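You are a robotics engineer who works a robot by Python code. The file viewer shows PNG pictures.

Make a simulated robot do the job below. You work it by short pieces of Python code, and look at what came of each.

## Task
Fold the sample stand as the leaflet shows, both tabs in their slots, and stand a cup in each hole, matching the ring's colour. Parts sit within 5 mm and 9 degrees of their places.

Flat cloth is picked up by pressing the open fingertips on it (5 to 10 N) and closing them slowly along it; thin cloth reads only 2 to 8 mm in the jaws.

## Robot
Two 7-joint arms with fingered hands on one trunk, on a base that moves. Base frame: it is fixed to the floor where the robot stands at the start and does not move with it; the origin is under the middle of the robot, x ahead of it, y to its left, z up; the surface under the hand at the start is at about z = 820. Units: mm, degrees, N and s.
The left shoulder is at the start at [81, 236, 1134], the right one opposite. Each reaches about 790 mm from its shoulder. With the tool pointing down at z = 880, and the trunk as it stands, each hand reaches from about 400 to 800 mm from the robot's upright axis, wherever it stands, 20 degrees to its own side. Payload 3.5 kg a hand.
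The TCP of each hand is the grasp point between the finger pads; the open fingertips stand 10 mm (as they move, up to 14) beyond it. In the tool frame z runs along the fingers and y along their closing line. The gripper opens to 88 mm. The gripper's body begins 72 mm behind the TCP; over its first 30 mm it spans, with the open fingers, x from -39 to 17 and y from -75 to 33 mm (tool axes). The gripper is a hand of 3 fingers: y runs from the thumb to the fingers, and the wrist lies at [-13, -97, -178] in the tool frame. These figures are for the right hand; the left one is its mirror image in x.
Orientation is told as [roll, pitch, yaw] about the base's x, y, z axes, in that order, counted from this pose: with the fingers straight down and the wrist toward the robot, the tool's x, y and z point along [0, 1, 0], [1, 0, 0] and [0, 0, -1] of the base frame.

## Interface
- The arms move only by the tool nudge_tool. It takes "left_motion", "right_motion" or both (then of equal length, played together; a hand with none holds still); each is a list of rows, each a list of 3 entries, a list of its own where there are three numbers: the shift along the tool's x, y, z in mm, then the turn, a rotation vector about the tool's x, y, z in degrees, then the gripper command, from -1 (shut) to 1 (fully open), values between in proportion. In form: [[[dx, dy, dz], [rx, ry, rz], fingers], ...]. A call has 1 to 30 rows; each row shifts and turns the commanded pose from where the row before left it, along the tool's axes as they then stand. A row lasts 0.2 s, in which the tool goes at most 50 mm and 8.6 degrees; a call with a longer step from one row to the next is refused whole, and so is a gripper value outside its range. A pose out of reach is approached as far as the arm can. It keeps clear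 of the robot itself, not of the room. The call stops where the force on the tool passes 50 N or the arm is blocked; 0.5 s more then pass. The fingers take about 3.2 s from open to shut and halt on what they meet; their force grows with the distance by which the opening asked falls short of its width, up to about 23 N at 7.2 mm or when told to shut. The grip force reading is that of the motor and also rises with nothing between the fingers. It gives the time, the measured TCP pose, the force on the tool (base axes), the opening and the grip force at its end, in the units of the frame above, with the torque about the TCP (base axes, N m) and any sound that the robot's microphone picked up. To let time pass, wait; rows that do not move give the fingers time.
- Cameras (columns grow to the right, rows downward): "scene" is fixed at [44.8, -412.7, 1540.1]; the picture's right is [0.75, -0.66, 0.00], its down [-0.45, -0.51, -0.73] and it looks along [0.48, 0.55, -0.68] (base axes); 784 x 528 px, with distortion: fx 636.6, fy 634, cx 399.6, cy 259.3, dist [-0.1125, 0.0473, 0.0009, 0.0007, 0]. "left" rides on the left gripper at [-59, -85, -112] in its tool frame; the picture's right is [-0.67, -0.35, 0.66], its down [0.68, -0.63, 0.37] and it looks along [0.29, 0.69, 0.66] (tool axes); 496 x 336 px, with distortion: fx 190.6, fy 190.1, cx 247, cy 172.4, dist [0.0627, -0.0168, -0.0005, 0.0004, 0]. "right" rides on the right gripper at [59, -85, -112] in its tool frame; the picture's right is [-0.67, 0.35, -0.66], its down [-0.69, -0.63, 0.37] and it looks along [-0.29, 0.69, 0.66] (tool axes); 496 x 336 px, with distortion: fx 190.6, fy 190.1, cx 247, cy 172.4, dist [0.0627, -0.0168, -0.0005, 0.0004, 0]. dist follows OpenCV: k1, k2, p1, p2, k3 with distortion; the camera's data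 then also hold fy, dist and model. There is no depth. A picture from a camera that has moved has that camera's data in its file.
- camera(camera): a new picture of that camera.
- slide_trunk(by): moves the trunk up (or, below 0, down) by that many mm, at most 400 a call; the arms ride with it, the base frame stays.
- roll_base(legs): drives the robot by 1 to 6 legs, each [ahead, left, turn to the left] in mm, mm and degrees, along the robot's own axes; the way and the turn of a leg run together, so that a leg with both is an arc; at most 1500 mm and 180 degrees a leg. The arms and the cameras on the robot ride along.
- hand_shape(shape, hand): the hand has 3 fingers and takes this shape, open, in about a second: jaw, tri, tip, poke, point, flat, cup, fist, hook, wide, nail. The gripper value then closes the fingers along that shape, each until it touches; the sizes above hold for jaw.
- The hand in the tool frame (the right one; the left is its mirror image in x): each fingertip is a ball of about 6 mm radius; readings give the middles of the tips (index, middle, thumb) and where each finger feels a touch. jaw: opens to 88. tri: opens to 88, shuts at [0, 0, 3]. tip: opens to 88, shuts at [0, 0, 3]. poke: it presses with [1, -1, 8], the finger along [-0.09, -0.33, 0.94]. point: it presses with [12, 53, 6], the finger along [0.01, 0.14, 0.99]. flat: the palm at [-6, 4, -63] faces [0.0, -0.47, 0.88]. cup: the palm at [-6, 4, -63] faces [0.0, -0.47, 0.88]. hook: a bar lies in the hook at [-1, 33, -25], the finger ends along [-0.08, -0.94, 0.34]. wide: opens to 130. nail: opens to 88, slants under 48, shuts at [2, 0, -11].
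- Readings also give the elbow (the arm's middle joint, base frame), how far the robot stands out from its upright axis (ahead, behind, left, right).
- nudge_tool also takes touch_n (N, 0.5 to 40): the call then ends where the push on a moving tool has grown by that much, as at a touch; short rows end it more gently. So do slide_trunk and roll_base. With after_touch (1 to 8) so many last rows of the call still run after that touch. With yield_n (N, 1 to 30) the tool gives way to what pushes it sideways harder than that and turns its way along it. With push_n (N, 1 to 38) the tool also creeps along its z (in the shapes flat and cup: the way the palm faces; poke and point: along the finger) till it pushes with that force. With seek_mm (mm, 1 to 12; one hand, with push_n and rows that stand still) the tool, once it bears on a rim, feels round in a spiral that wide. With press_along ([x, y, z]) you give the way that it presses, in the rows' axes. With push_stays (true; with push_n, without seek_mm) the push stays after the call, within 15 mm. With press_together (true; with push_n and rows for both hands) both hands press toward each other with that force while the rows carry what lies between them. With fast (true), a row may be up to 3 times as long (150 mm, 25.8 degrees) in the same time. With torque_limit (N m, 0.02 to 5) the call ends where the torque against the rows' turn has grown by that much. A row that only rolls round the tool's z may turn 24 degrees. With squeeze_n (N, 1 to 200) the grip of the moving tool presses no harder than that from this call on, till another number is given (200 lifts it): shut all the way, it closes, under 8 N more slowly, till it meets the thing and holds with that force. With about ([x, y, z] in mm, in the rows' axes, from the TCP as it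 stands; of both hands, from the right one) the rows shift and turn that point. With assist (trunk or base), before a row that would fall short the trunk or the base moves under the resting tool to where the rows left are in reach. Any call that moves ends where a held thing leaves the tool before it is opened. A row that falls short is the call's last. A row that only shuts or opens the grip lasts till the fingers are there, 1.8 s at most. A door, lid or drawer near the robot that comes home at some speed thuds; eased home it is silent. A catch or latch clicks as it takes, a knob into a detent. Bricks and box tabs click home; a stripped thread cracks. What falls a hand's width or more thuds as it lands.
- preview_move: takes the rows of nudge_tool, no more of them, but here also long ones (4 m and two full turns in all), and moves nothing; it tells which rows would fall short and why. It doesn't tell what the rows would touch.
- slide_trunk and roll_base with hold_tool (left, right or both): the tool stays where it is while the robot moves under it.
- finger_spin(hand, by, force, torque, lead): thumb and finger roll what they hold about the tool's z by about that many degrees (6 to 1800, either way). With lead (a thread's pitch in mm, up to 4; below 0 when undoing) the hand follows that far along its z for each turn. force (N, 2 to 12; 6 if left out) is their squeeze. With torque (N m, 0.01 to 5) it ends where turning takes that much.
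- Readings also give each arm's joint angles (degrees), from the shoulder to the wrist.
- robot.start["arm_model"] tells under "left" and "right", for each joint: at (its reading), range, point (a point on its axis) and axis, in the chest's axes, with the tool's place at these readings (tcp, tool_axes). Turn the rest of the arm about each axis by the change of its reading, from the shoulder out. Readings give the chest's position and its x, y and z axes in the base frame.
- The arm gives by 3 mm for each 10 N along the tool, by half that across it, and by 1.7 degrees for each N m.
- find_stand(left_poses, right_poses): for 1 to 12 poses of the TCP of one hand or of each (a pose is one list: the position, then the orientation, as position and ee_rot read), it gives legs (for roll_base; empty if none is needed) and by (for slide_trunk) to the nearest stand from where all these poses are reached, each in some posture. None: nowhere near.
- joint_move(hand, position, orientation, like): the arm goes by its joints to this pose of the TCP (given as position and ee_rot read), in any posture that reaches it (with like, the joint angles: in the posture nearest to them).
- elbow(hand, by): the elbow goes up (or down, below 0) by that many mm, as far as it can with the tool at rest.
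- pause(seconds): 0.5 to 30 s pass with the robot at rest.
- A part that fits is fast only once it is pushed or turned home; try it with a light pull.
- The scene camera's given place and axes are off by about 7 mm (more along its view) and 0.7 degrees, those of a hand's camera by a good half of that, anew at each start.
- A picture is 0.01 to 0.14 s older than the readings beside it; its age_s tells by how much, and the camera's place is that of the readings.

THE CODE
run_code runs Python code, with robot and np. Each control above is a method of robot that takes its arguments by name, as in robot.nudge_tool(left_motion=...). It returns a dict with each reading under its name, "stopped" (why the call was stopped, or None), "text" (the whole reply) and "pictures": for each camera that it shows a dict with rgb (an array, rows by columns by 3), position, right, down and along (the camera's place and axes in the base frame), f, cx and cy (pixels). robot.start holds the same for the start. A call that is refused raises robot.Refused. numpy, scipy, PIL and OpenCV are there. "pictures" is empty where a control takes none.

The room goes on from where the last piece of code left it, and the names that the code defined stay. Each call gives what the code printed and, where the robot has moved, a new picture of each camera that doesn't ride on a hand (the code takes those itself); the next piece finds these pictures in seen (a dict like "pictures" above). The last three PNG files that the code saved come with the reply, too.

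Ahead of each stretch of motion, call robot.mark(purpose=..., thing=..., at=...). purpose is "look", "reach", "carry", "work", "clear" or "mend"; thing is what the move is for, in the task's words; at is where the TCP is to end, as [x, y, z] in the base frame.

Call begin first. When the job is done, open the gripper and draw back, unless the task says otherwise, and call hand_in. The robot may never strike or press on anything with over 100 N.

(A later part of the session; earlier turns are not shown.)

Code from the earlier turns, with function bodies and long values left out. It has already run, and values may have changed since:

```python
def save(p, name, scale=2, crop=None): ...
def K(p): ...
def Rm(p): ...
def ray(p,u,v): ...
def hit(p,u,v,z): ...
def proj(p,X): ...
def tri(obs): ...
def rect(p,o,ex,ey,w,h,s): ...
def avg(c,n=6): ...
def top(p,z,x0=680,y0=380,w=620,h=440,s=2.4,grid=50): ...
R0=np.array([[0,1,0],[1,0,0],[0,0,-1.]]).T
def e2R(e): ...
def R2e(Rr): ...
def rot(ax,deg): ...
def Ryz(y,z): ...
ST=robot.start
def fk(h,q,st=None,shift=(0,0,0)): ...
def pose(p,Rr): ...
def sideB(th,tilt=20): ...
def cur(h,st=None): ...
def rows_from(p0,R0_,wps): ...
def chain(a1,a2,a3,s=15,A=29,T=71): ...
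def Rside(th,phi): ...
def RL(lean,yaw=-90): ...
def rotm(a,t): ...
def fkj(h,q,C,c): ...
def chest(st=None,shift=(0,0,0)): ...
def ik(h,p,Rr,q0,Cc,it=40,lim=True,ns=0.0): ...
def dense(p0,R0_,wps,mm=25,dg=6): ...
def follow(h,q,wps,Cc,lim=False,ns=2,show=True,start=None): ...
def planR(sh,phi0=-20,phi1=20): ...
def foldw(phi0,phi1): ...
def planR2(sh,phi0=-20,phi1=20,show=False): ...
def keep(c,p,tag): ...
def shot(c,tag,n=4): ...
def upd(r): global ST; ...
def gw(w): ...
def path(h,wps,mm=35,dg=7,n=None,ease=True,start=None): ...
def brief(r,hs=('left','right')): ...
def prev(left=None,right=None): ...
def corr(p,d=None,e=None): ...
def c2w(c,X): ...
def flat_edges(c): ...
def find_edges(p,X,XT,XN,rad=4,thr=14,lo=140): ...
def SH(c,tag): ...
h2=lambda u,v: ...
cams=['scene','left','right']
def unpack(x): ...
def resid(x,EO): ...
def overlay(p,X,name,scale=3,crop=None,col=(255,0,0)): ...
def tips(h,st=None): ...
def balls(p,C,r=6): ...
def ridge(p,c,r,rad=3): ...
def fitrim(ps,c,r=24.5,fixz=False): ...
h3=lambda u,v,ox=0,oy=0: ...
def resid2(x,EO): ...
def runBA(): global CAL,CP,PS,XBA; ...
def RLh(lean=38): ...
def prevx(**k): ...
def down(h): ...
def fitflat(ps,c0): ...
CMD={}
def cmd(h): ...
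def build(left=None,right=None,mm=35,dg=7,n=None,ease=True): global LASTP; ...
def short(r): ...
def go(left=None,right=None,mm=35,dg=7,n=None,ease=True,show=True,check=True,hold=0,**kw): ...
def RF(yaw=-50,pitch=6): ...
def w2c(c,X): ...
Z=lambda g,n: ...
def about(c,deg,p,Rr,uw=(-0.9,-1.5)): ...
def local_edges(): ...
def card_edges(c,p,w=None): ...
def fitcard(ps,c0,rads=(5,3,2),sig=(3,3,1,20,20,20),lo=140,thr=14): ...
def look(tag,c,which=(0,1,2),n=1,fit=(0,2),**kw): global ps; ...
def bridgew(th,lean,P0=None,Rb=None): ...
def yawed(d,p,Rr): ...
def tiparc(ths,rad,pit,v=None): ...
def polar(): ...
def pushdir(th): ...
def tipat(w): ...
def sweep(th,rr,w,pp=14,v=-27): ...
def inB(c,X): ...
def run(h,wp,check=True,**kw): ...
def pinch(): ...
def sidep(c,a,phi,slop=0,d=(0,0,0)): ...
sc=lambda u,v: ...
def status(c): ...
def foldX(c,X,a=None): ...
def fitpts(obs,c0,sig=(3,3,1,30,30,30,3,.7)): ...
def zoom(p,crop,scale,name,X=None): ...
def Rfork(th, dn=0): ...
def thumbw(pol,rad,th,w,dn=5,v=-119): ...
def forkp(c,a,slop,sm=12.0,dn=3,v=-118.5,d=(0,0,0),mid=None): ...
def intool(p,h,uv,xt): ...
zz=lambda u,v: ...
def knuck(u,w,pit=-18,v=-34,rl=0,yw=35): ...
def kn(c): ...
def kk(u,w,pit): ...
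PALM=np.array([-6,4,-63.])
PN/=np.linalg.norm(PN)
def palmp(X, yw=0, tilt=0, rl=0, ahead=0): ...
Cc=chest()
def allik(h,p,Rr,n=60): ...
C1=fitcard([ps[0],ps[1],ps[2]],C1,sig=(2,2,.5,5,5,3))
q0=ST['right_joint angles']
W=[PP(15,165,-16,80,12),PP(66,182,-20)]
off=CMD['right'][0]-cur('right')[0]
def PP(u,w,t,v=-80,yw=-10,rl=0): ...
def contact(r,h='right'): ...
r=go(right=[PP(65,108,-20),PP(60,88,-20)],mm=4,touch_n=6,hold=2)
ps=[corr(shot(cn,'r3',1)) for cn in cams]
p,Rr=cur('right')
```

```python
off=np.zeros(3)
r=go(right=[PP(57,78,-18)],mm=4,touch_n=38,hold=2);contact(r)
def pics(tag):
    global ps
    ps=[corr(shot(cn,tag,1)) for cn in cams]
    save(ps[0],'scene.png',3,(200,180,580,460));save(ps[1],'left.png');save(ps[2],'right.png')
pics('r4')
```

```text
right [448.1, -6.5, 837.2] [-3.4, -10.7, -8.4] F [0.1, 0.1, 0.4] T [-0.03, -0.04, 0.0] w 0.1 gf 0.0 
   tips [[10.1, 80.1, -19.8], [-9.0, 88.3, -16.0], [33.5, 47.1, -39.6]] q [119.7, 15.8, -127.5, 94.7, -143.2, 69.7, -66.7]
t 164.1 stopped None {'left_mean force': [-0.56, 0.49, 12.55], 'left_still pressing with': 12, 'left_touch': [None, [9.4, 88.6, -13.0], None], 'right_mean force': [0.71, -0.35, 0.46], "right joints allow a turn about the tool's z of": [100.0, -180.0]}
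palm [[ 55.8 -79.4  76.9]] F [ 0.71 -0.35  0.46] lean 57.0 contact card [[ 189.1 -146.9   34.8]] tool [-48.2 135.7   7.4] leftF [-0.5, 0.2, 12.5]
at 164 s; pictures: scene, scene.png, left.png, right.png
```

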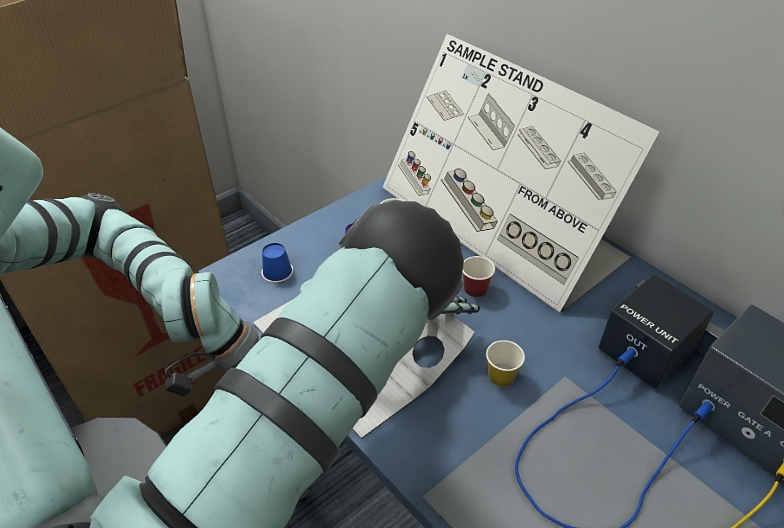

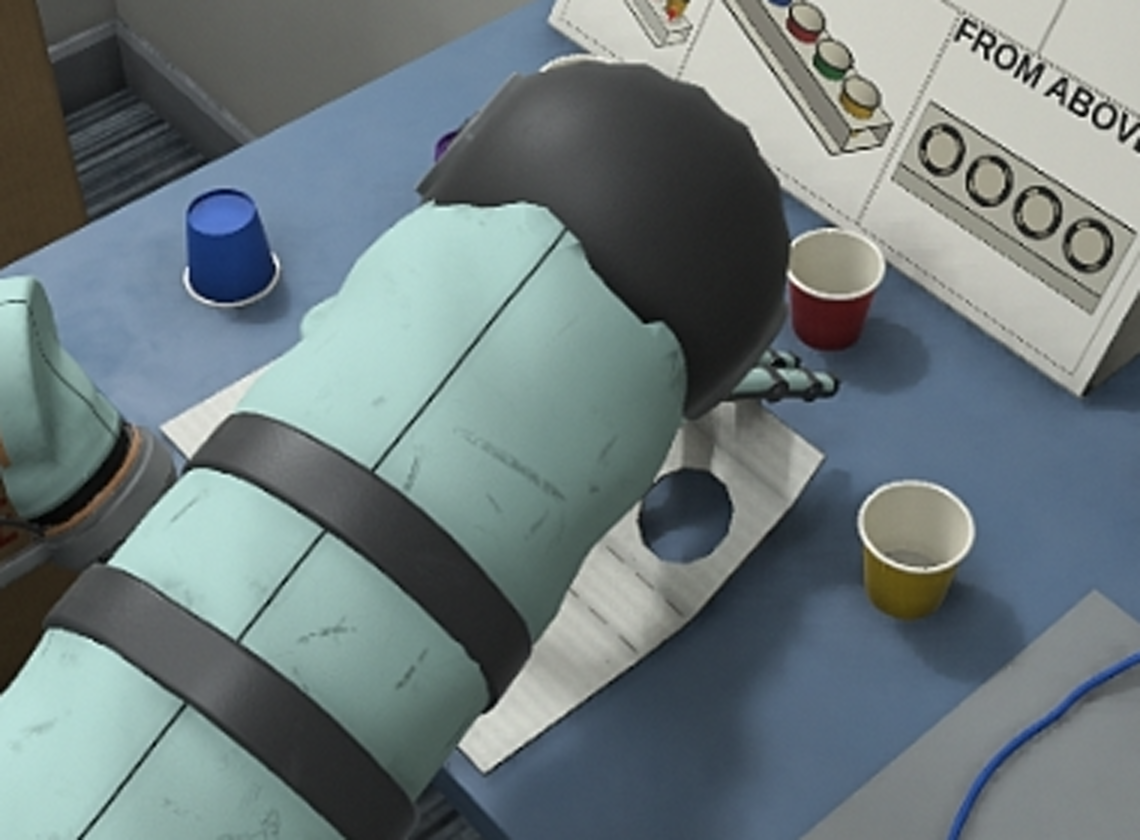

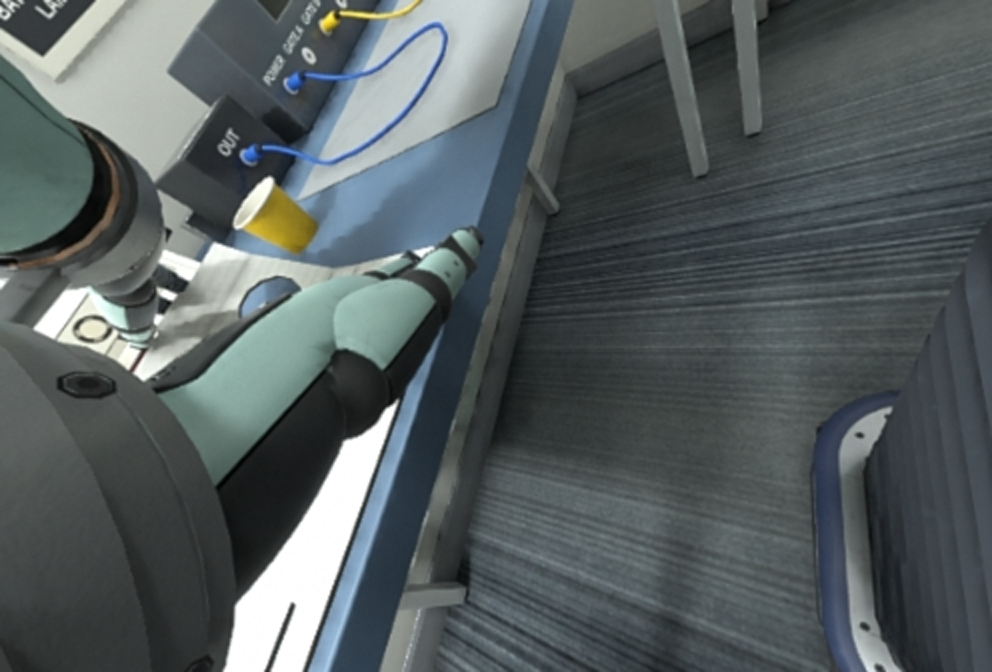

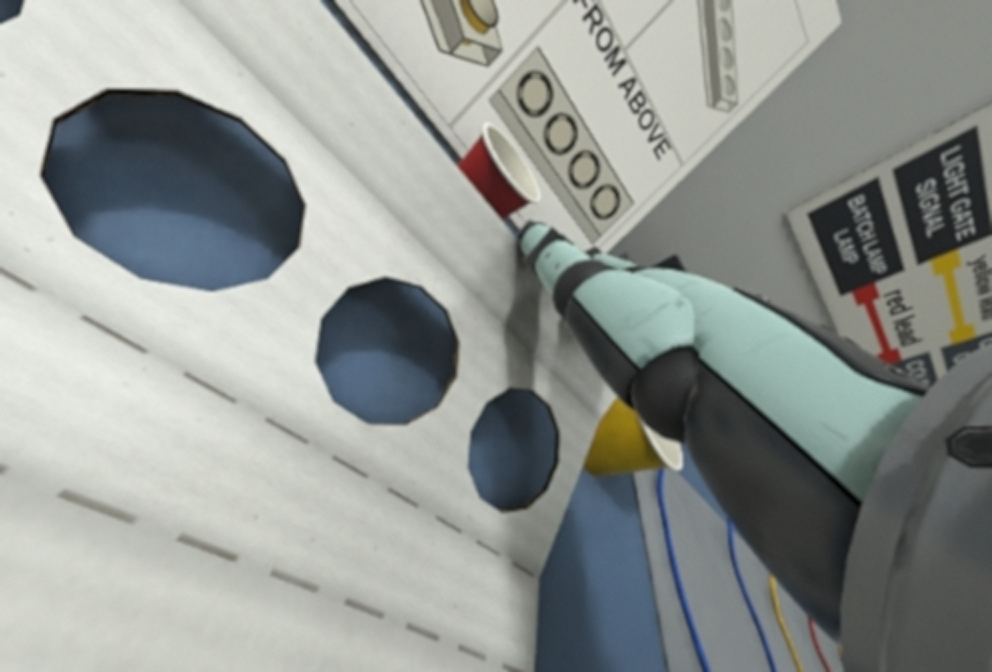

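```python
C1['a']=(3,30,17)
C1=fitcard(ps,C1,rads=(8,5,3,2),sig=(2,2,.5,5,8,5))
print('E',w2c(C1,foldX(C1,[[126.7,0,-1.5],[129.7,0,-1.5],[99.1,0,-1.5],[28,0,-1.5]])).round(1))
print(w2c(C1,tips('right')).round(1))
for i in range(3): overlay(ps[i],card_edges(C1,ps[i])[0],cams[i]+'.png',3 if i==0 else 2,(200,180,580,460) if i==0 else None)
```

```text
card [383.09  71.83   0.49   3.84  22.89  20.14] [73, 69, 83] 0.5
E [[110.3   0.   52.6]
 [112.4   0.   54.8]
 [ 91.4  -0.   32.4]
 [ 27.9   0.    0.4]]
[[140.3 -79.4  47.7]
 [145.8 -99.7  46.6]
 [108.7 -49.6  59.7]]
at 164 s; pictures: scene.png, left.png, right.png
```

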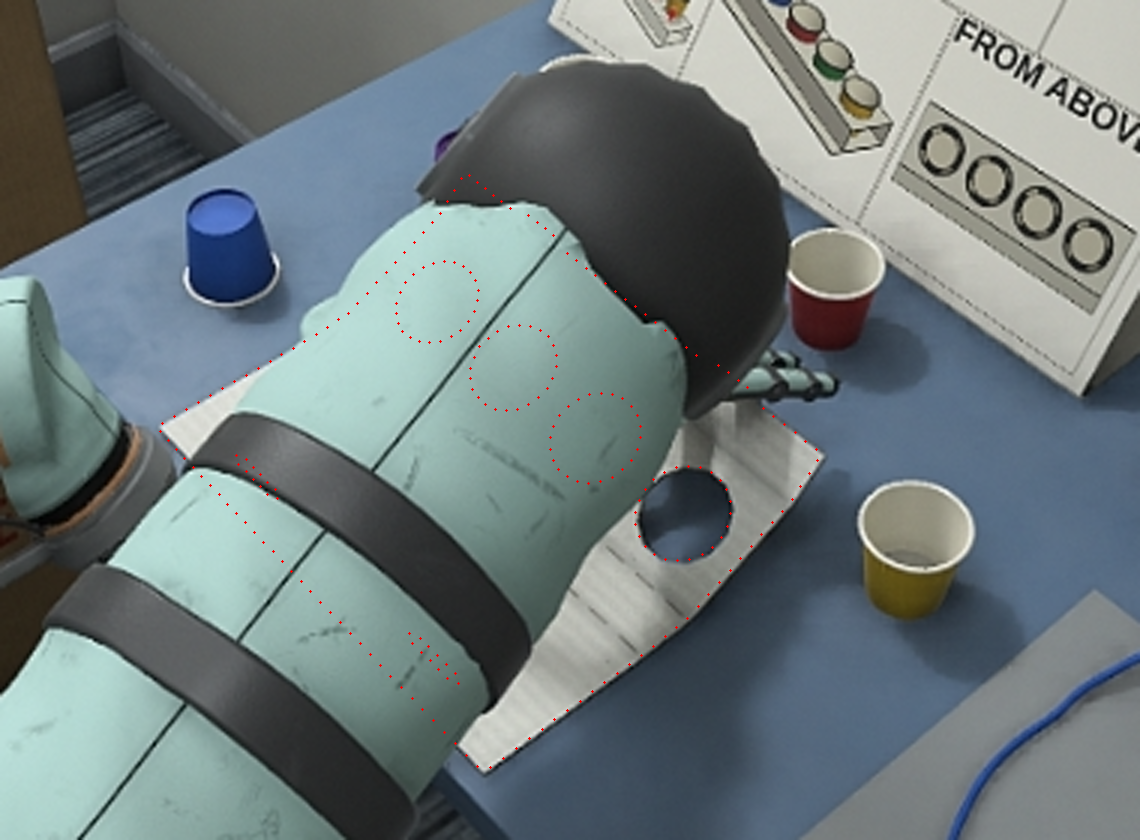

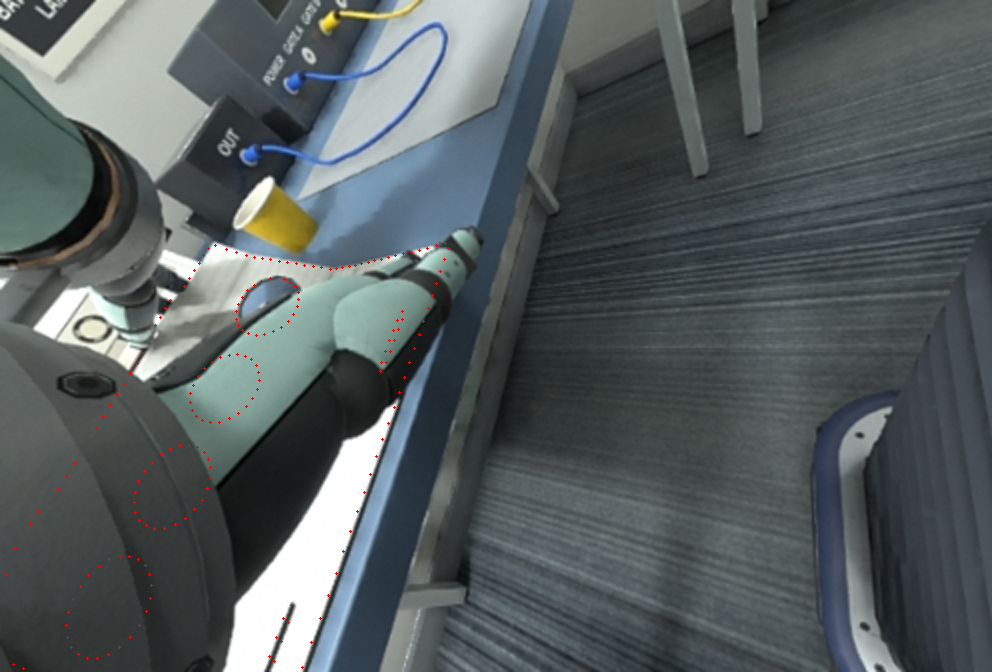

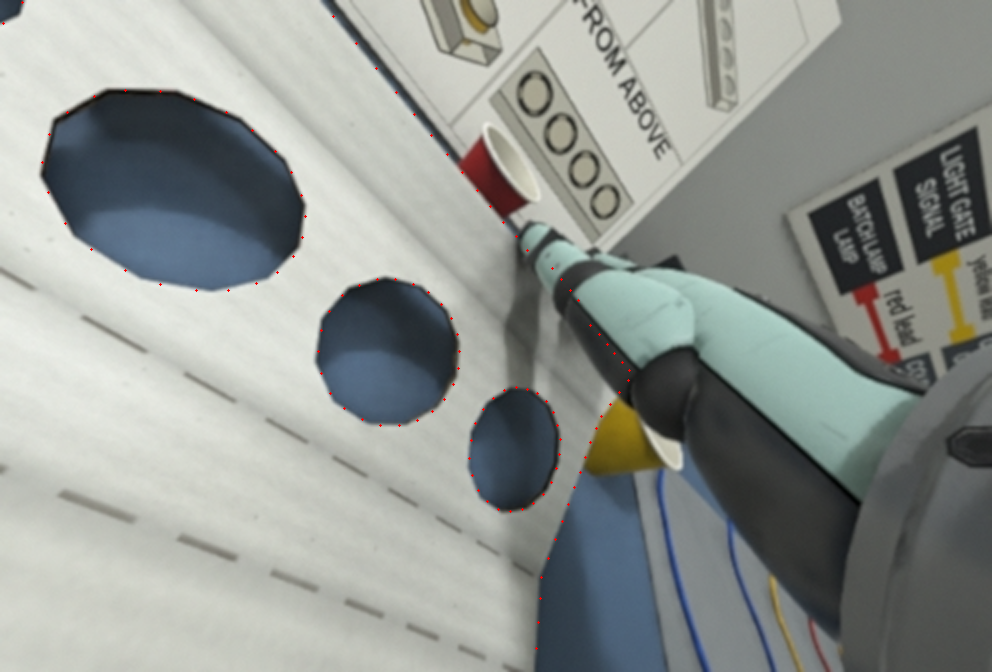

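```python
def JP(u,w,pit,g,v=-68,yw=0,pt=(0,0,0)):
    Rr=rot([0,0,1],C1['psi']+yw)@rot([0,1,0],pit)@R0
    return (c2w(C1,[u,v,w])[0]-Rr@np.array(pt,float)+off,Rr,g)
off=np.zeros(3);CMD['right']=None
W=[JP(114,100,16,1),JP(110,55,18,0),JP(35,102,0,-1),JP(35,70,-18,-1),JP(30,50,-25,-1)]
print(robot.preview_move(right_motion=rows_from(*cmd('right'),W))['text'].split('\n')[0])
follow('right',ST['right_joint angles'],[w[:2] for w in W],Cc,ns=4)
robot.mark(purpose='mend',thing='right tab of the sample stand',at=W[0][0].round().tolist())
r=go(right=W[:1],mm=30)
r=upd(robot.hand_shape(shape='jaw',hand='right'));brief(r,['right'])
C1['a']=(6,28,20)
C1=look('r5',C1,fit=(0,1,2),rads=(10,6,3,2),sig=(2,2,.5,8,10,4))
print('E',w2c(C1,foldX(C1,[[126.7,0,-1.5],[129.7,0,-1.5],[99.1,0,-1.5],[28,0,-1.5]])).round(1))
```

```text
every row is in reach
[498.   5. 923.] [ 116.   25. -112.   66.  -93.   64. -135.] 0.0 elb [ 272. -207. 1222.] wr [ 454.   -8. 1121.]
[494.   5. 878.] [ 112.   22. -113.   63.  -93.   62. -134.] 0.0 elb [ 278. -201. 1193.] wr [ 457.   -8. 1077.]
[419.   4. 925.] [ 129.   29. -121.  103. -125.   57.  -84.] 0.0 elb [ 246. -214. 1290.] wr [ 322.   -9. 1103.]
[419.   4. 893.] [ 128.   20. -128.  110. -158.   73.  -57.] 0.0 elb [ 251. -172. 1269.] wr [ 272.  -10. 1032.]
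[414.   4. 873.] [ 127.   12. -133.  110. -166.   82.  -49.] 0.0 elb [ 248. -137. 1251.] wr [251. -10. 993.]
right [497.6, 3.8, 923.6] [0.0, 16.1, 0.6] F [0.2, -0.8, -0.2] T [0.0, -0.01, 0.02] w 0.1 gf 0.1 
   tips [[10.1, 80.5, -19.9], [-9.0, 88.3, -16.0], [33.5, 47.1, -39.6]] q [117.3, 25.6, -112.5, 68.1, -93.3, 63.7, -133.8]
t 166.0 stopped None {'left_still pressing with': 12, 'left_touch': [None, [8.7, 88.8, -13.2], None], "right joints allow a turn about the tool's z of": [50.0, -30.0]}
right [497.8, 3.9, 923.2] [-0.1, 16.0, 0.5] F [1.1, 0.6, 0.4] T [-0.03, 0.02, -0.03] w 82.0 gf 0.0 
   tips [[5.8, 52.1, 1.6], [-9.1, 53.3, 2.8], [9.0, -43.3, 2.6]] q [117.3, 25.6, -112.5, 68.2, -93.5, 63.6, -133.6]
t 166.9 stopped None {'left_still pressing with': 12, 'left_touch': [None, [8.7, 88.1, -13.3], None]}
card [384.06  71.1    0.24  14.87  23.13  14.51] [102, 78, 116] 0.37
E [[ 99.8  -0.   71.6]
 [101.7  -0.   74. ]
 [ 83.1  -0.   49.7]
 [ 27.   -0.    5.9]]
at 167 s; pictures: scene, scene.png, left.png, right.png
```

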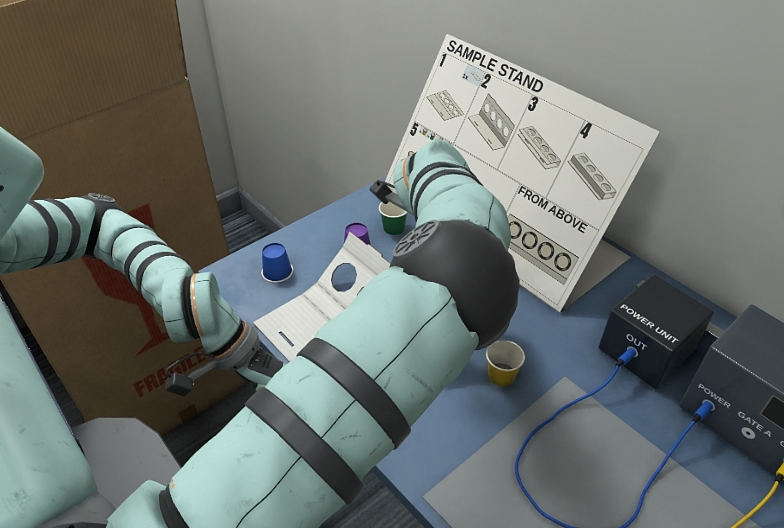

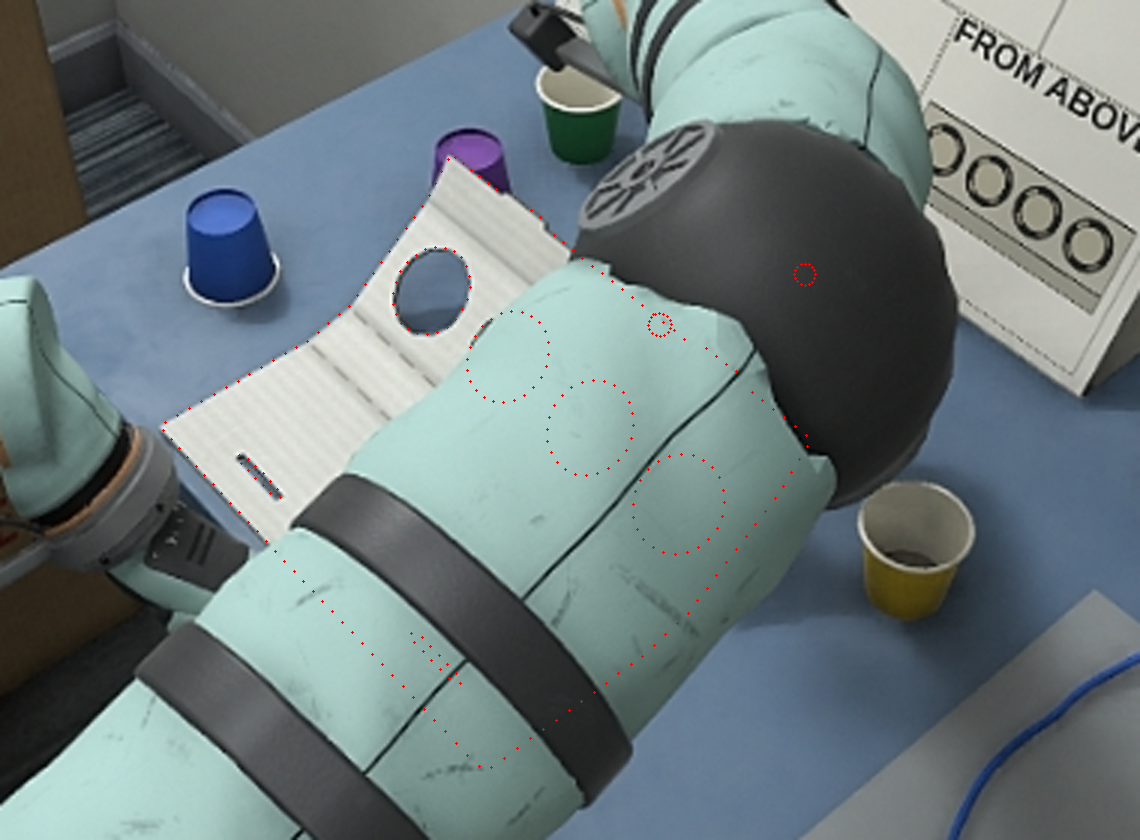

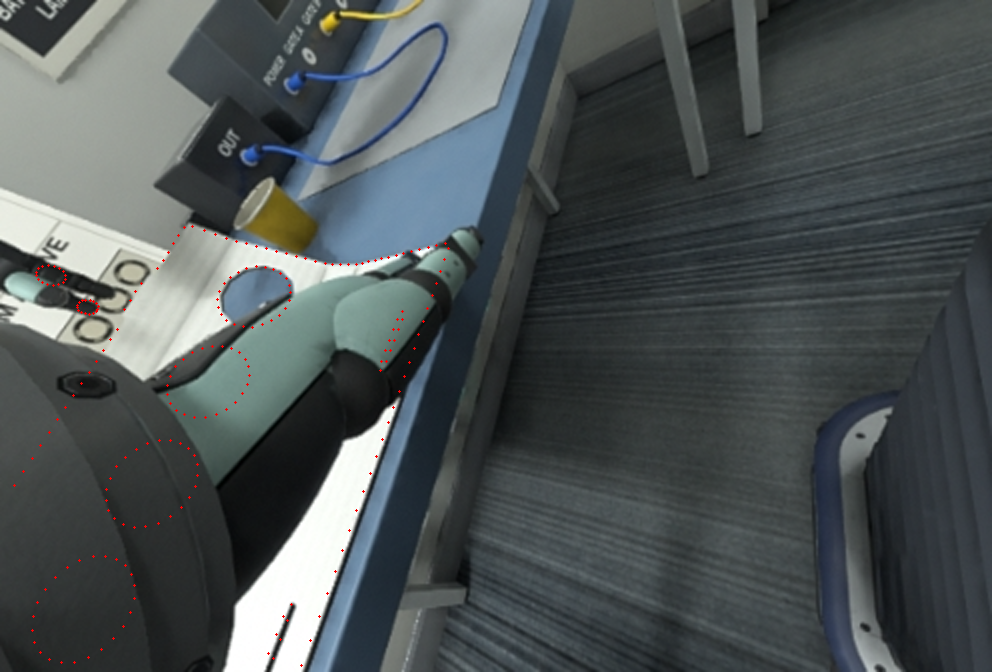

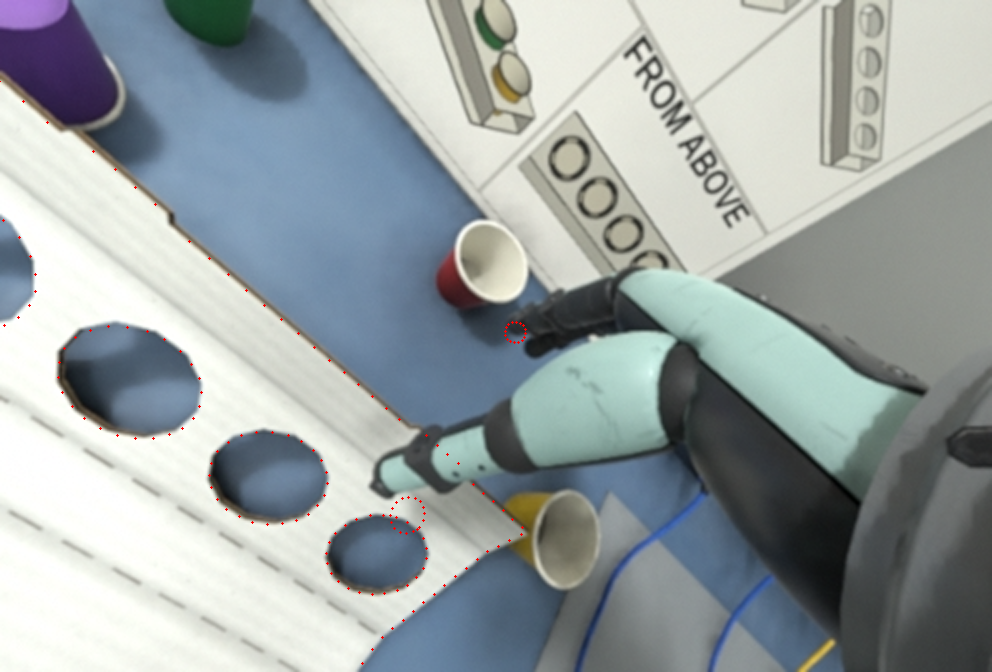

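```python
off=CMD['right'][0]-cur('right')[0];print(off)
Et=w2c(C1,foldX(C1,[129.7-0.7,0,-1.5]))[0]
PT=(0,-0.5,3)
W=[JP(Et[0]+10,Et[2]+14,28,gw(20),pt=PT),JP(Et[0],Et[2],32,gw(16),pt=PT)]
robot.mark(purpose='reach',thing='right tab of the sample stand',at=W[-1][0].round().tolist())
wp=path('right',W,n=12,start=cmd('right'));wp=[(p,R_,gw(16)) for p,R_,g in wp]
r=run('right',wp)
C1=look('r6',C1,fit=(0,1,2),rads=(5,3,2),sig=(2,2,.5,8,10,2));status(C1)
print(inB(C1,tips('right')).round(1))
```

```text
[-0.13779348  0.89734221 -0.02635896]
right [488.7, 6.2, 898.4] [-0.3, 31.7, 0.2] F [0.1, -0.1, -0.6] T [-0.01, -0.03, 0.04] w 14.3 gf 0.1 
   tips [[4.9, 13.8, 3.5], [-8.3, 14.1, 3.0], [0.3, -15.0, 2.8]] q [110.0, 17.2, -110.0, 46.2, -82.8, 80.3, -158.7]
t 169.8 stopped None {'left_still pressing with': 12, 'left_touch': [None, [9.7, 89.0, -13.5], None], "right joints allow a turn about the tool's z of": [30.0, -10.0]}
card [383.46  71.29   0.2   13.97  24.56  15.03] [98, 78, 127] 0.32
B-frame tips [[31.3, -60.6, -16.8], [29.7, -65.2, 11.9]] L tip [-82.8 -95.5   2.4]
tab end [[100.9   0.   74.4]] thetaB 53.6
[[ 31.3 -60.6 -16.8]
 [ 31.9 -73.8 -17.1]
 [ 29.7 -65.2  11.9]]
at 170 s; pictures: scene, scene.png, left.png, right.png
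```

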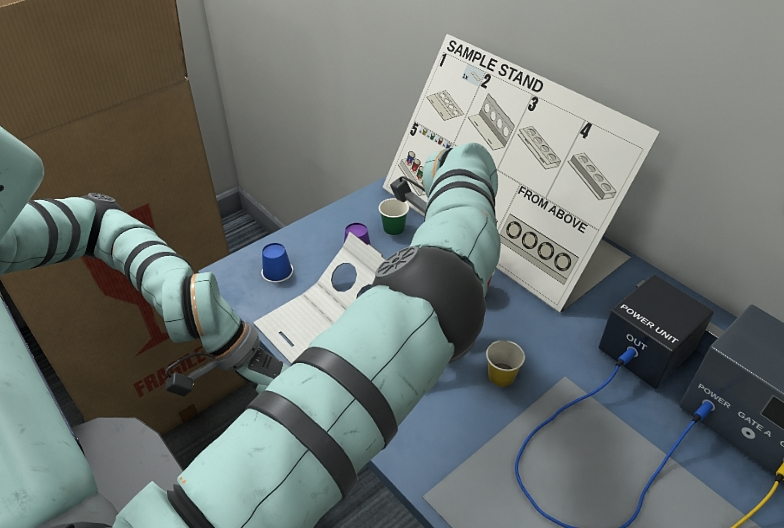

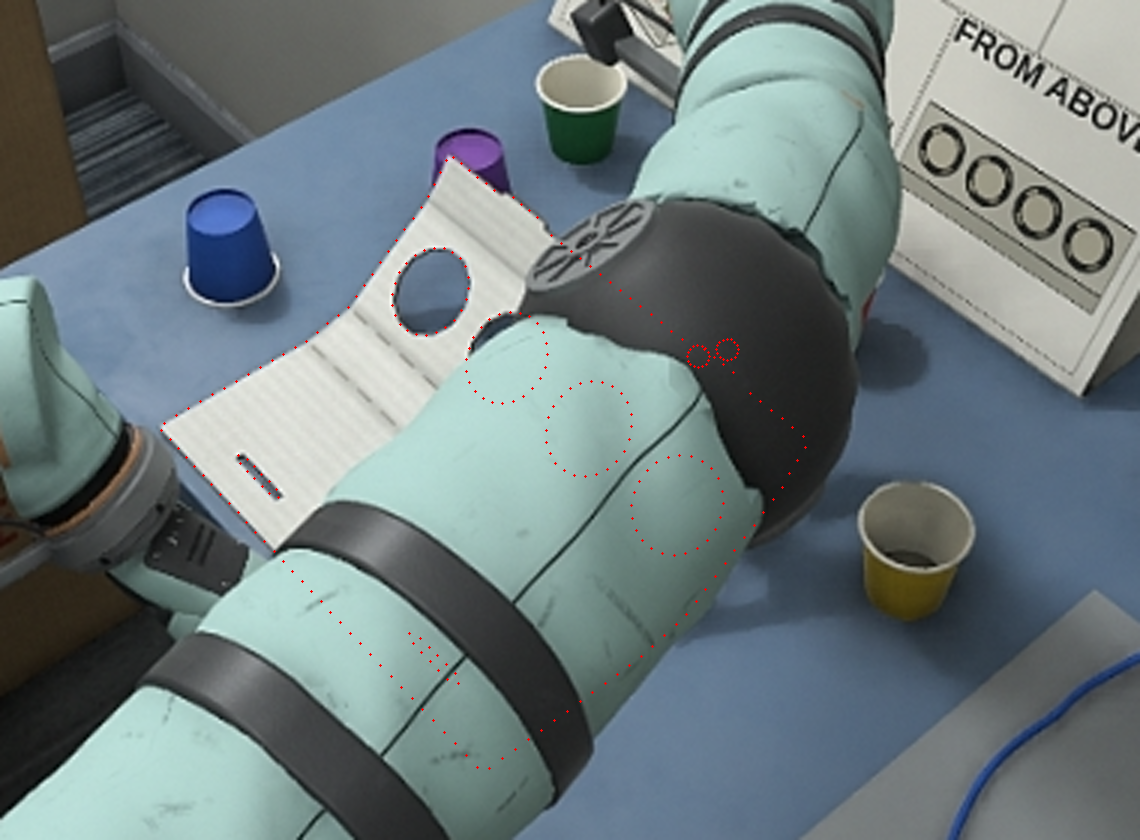

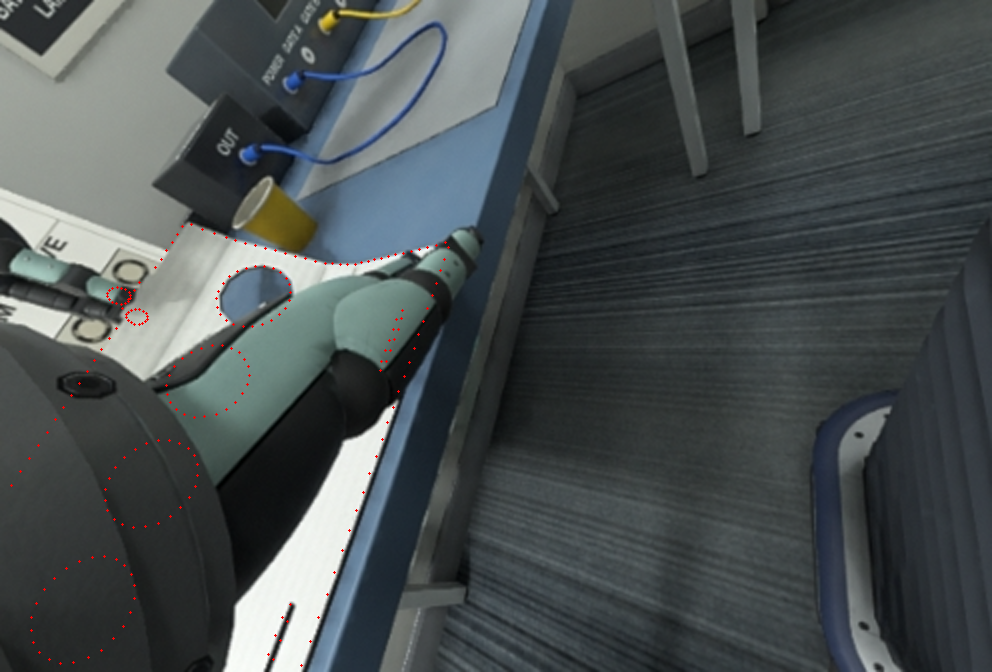

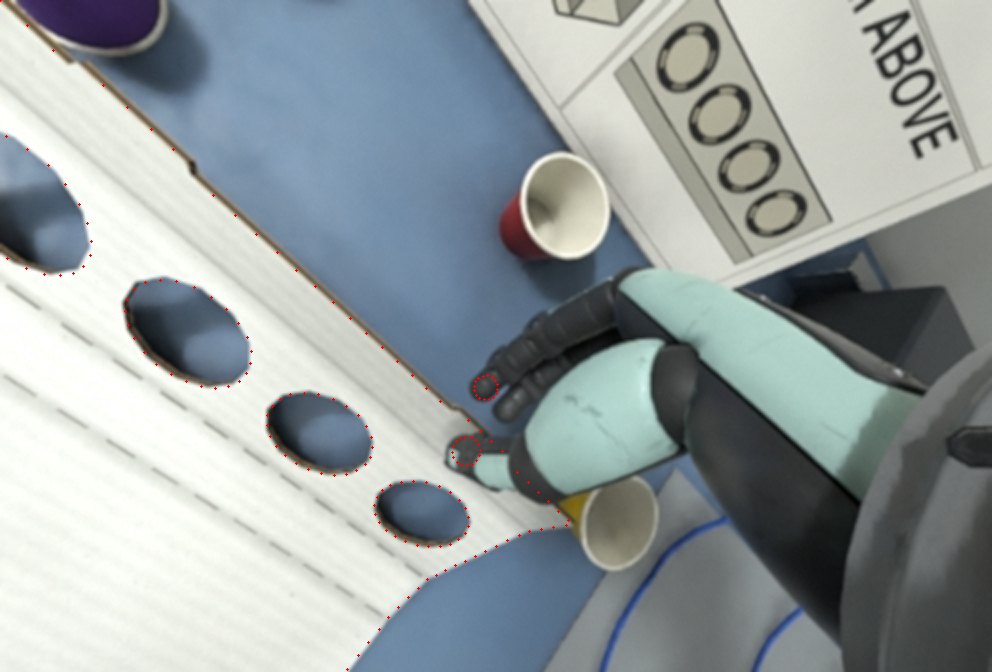

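```python
p,Rr=cmd('right')
p2=p+Rr@np.array([-1,-0.8,2.0])
r=run('right',[(p2,Rr,gw(10)),(p2,Rr,-1),(p2,Rr,-1),(p2,Rr,-1)])
C1=look('r7',C1,fit=(0,1,2),which=(1,2),rads=(5,3,2),sig=(2,2,.5,8,10,2));status(C1)
print(inB(C1,tips('right')).round(1))
```

```text
right [486.6, 4.0, 897.4] [-0.3, 31.7, 0.1] F [-0.6, -1.0, 0.7] T [-0.02, -0.01, 0.0] w 0.0 gf 23.0 
   tips [[6.0, 4.2, 4.2], [-7.2, 4.4, 2.0], [0.4, -6.2, 2.1]] q [110.1, 17.9, -110.0, 47.6, -83.0, 79.8, -157.7]
t 171.6 stopped None {'left_mean force': [-0.95, 0.56, 12.66], 'left_still pressing with': 12, 'left_touch': [None, [9.4, 89.4, -13.2], None], 'right_mean force': [0.03, -0.19, 0.13], 'right_touch': [[5.9, 1.1, 3.8], [-6.5, 0.3, 1.9], [-0.5, -1.9, 2.4]], "right joints allow a turn about the tool's z of": [30.0, -10.0]}
card [383.58  71.16   0.17  13.98  24.21  13.92] [101, 76, 129] 0.26
B-frame tips [[28.0, -61.5, -5.0], [29.0, -67.1, 5.5]] L tip [-82.5 -95.1   1.8]
tab end [[101.8  -0.   73.6]] thetaB 52.1
[[ 28.  -61.5  -5. ]
 [ 30.2 -74.7  -5. ]
 [ 29.  -67.1   5.5]]
at 172 s; pictures: scene, left.png, right.png
```

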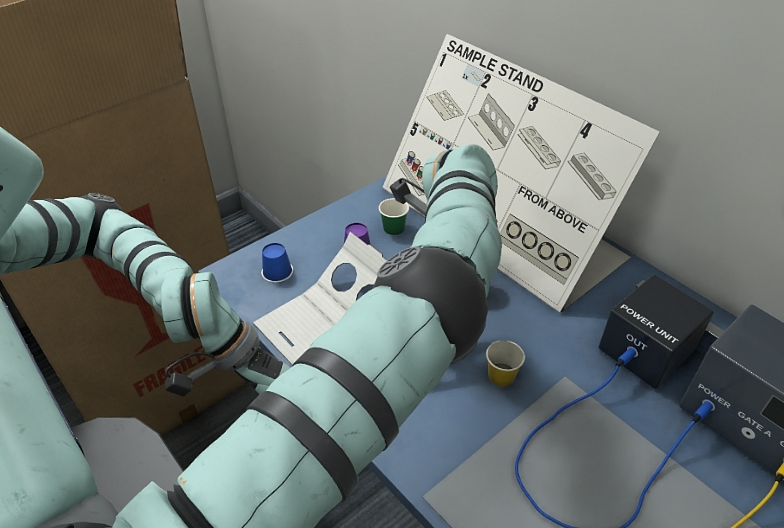

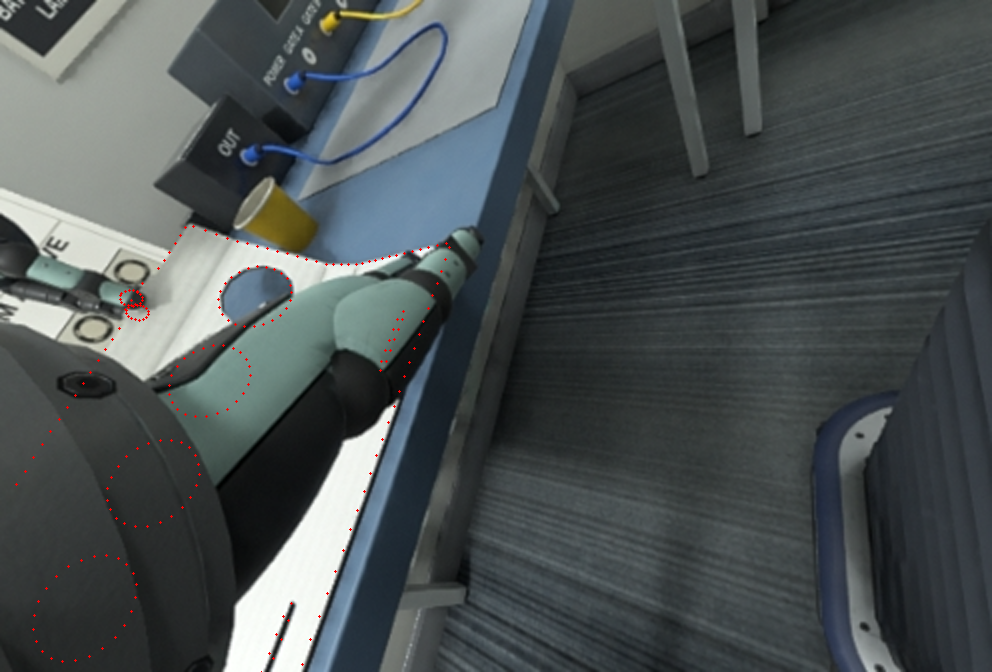

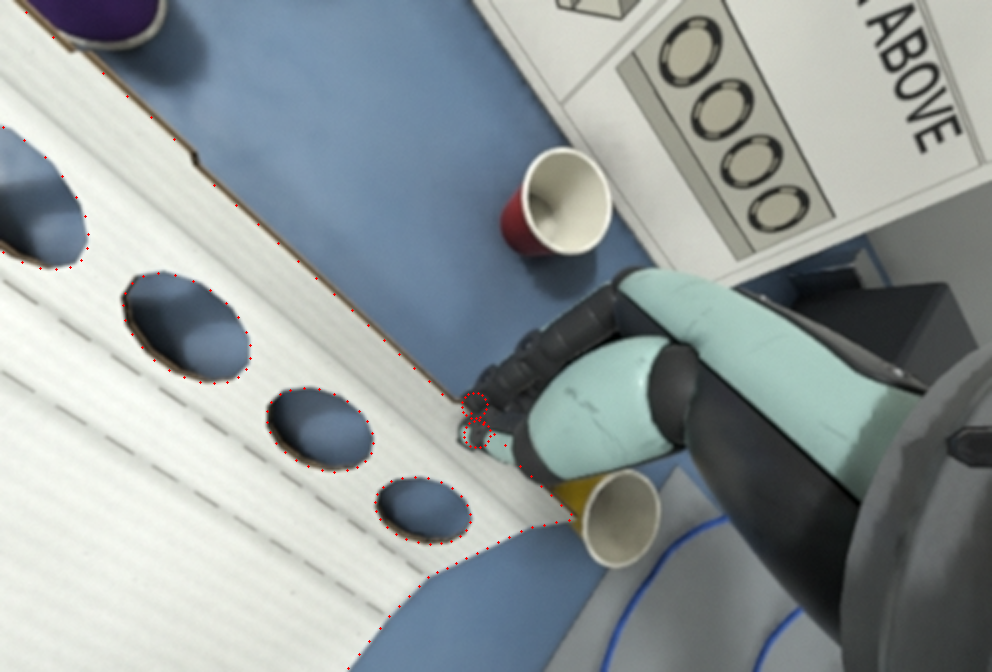

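```python
off=CMD['right'][0]-cur('right')[0];print(off)
PT=(0,-1,2.6)
def CH(th,L,pit,g=-1): return JP(28+L*np.cos(np.radians(th)),-1.5+L*np.sin(np.radians(th)),pit,g,v=-67.5,pt=PT)
p,Rr=cur('right');X=w2c(C1,p+Rr@PT)[0];print(X,np.hypot(X[0]-28,X[2]+1.5),np.degrees(np.arctan2(X[2]+1.5,X[0]-28)))
W=[CH(54,104,24),CH(62,103,16),CH(70,102,8),CH(78,102,1),CH(86,101,-6)]
robot.mark(purpose='work',thing='third crease of the sample stand',at=CH(86,58,-20)[0].round().tolist())
r=go(right=W,mm=14,dg=6)
off=CMD['right'][0]-cur('right')[0];print(off)
r=go(right=[CH(86,80,-18)],mm=4,dg=3,hold=2)
C1['a']=(0,68,62)
C1=look('r8',C1,fit=(0,1,2),rads=(10,6,3,2),sig=(2,2,.5,3,15,25));status(C1)
print(inB(C1,tips('right')).round(1))
```

```text
[-0.86189259 -0.57615579  0.17911905]
[100.59785501 -67.47847612  72.53975204] 103.69345897953318 45.56337493255257
right [417.1, 4.2, 927.9] [0.2, -6.4, 0.4] F [1.6, 1.9, 2.9] T [0.01, -0.02, 0.0] w 0.0 gf 22.9 
   tips [[6.0, 4.2, 4.2], [-7.2, 4.4, 2.0], [1.2, -6.3, 1.6]] q [130.7, 28.7, -122.0, 108.2, -136.6, 61.8, -74.0]
t 173.7 stopped None {'left_still pressing with': 12, 'left_touch': [None, [9.2, 90.1, -14.0], None], 'right_touch': [[5.9, 0.8, 3.6], [-6.6, 1.3, 2.4], [0.4, -2.1, 2.0]], "right joints allow a turn about the tool's z of": [280.0, -210.0]}
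[ 1.59177508 -1.01149546 -2.60298544]
right [420.2, 4.0, 910.6] [0.2, -18.7, 0.4] F [5.0, -1.1, 20.0] T [-0.1, -0.3, 0.01] w 0.0 gf 22.8 
   tips [[4.9, 4.4, 4.1], [-9.9, 5.8, 3.3], [-0.2, -5.7, 2.1]] q [129.8, 21.9, -126.7, 111.6, -157.1, 73.9, -59.1]
t 175.6 stopped None {'left_mean force': [0.18, 0.12, 12.72], 'left_still pressing with': 12, 'left_touch': [None, [10.1, 89.1, -13.2], None], 'right_mean force': [5.32, -0.91, 21.1], 'right_touch': [[5.1, 1.9, 5.4], [-12.8, 2.9, 8.1], [0.1, -3.3, 0.6]], "right joints allow a turn about the tool's z of": [300.0, -10.0]}
card [382.27  71.09   0.51  -1.4   72.26  42.69] [26, 47, 51] 0.26
B-frame tips [[21.7, -62.5, -0.2], [24.6, -67.6, 9.7]] L tip [-82.1 -96.2   1.6]
tab end [[39.1  0.  93. ]] thetaB 113.6
[[ 21.7 -62.5  -0.2]
 [ 22.4 -77.3  -1.7]
 [ 24.6 -67.6   9.7]]
at 176 s; pictures: scene, scene.png, left.png, right.png
```

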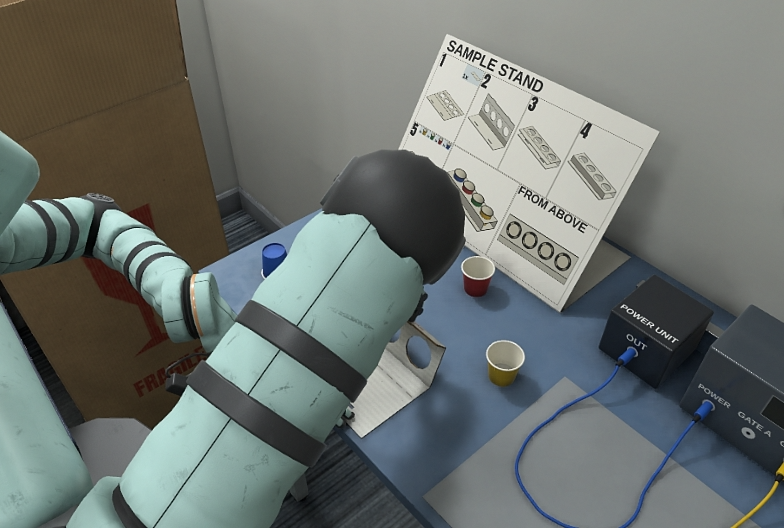

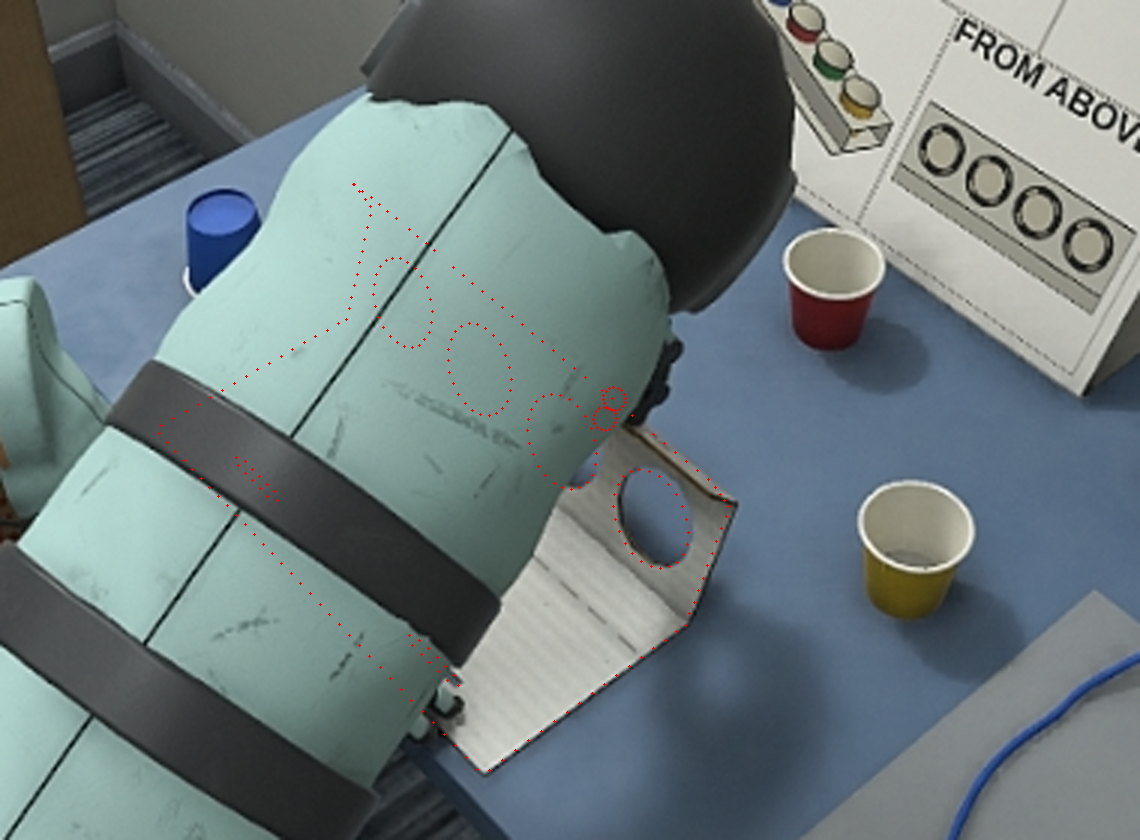

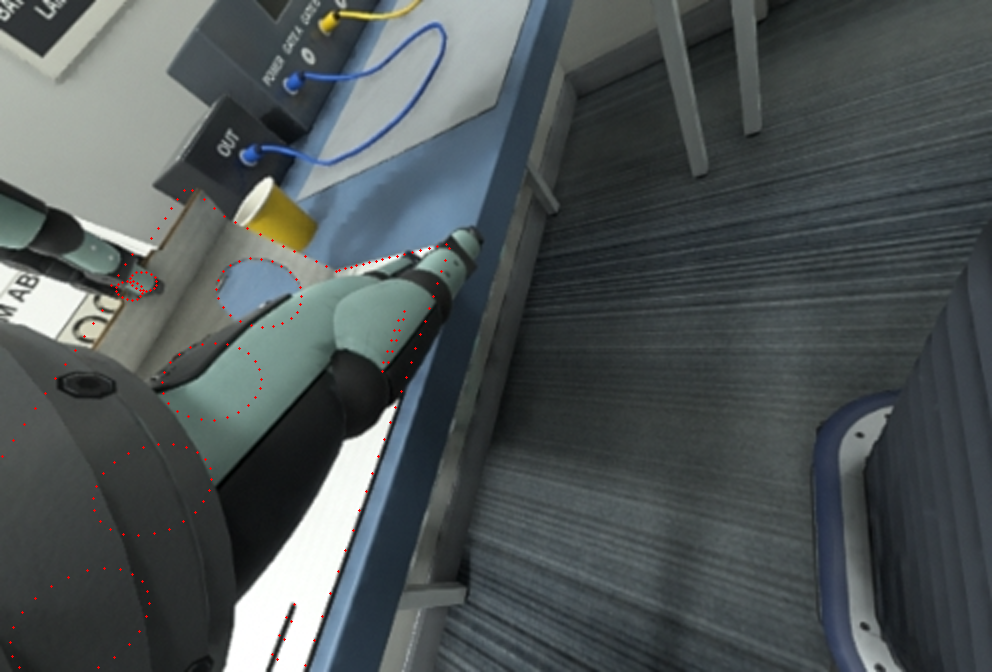

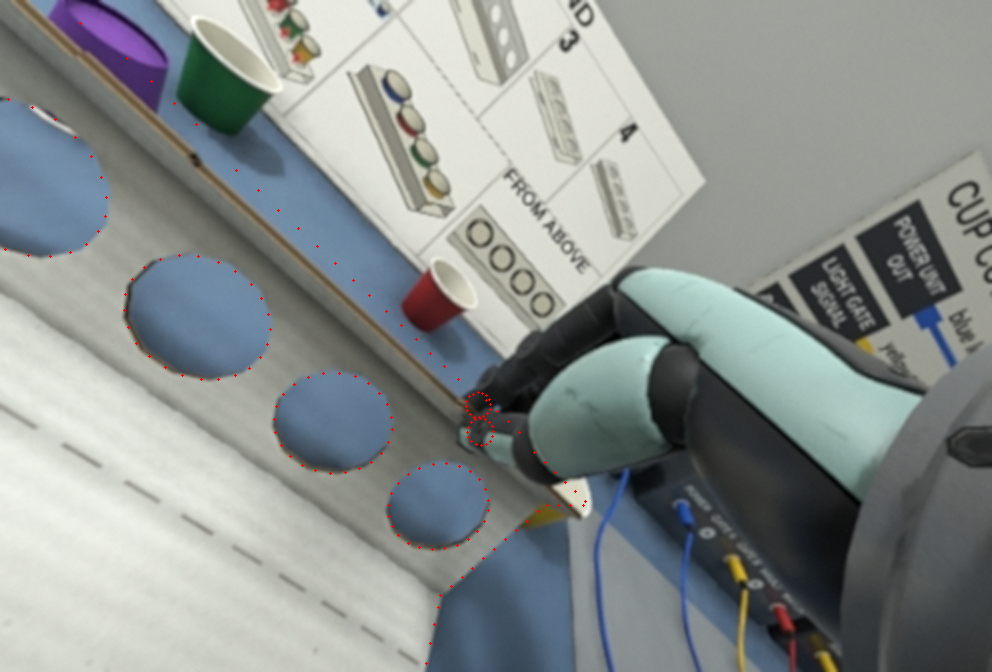

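```python
r=go(right=[CH(88,60,-22)],mm=4,dg=3,hold=2)
p,Rr=cur('right');print(w2c(C1,p+Rr@PT),w2c(C1,tips('right')).round(1))
C1.update(x0=383.6,y0=71.2,psi=.3);C1['a']=(0,60,108)
C2=look('r9',C1,fit=(0,1,2),rads=(10,6,3,2),sig=(1,1,.3,1,15,25),lo=90);status(C2)
print(inB(C2,tips('right')).round(1))
```

```text
right [414.9, 2.1, 882.4] [0.0, -22.2, 0.6] F [-0.1, 0.1, -0.4] T [0.0, 0.0, -0.01] w 0.0 gf 2.6 
   tips [[6.5, -2.4, 1.2], [-9.7, 3.7, 4.2], [-2.4, -0.1, 0.0]] q [127.7, 16.1, -130.7, 111.6, -164.1, 79.1, -52.1]
t 177.9 stopped None {'left_mean force': [-0.62, 0.07, 12.71], 'left_still pressing with': 12, 'left_touch': [None, [8.6, 88.7, -13.3], None], 'right_mean force': [1.07, -0.43, 3.82], "right joints allow a turn about the tool's z of": [300.0, 0.0]}
[[ 32.07757847 -69.27475748  56.44125465]] [[ 30.2 -62.8  57.2]
 [ 37.  -79.   56.7]
 [ 31.9 -71.7  59.2]]
card [382.15  71.6    0.84  12.97  37.8  129.04] [78, 80, 91] 0.59
B-frame tips [[42.2, -63.5, 3.0], [40.6, -72.4, 1.0]] L tip [-82.  -95.9   2.3]
tab end [[41.6  0.  60.2]] thetaB 179.8
[[ 42.2 -63.5   3. ]
 [ 35.5 -79.7   3.4]
 [ 40.6 -72.4   1. ]]
at 178 s; pictures: scene, scene.png, left.png, right.png
```

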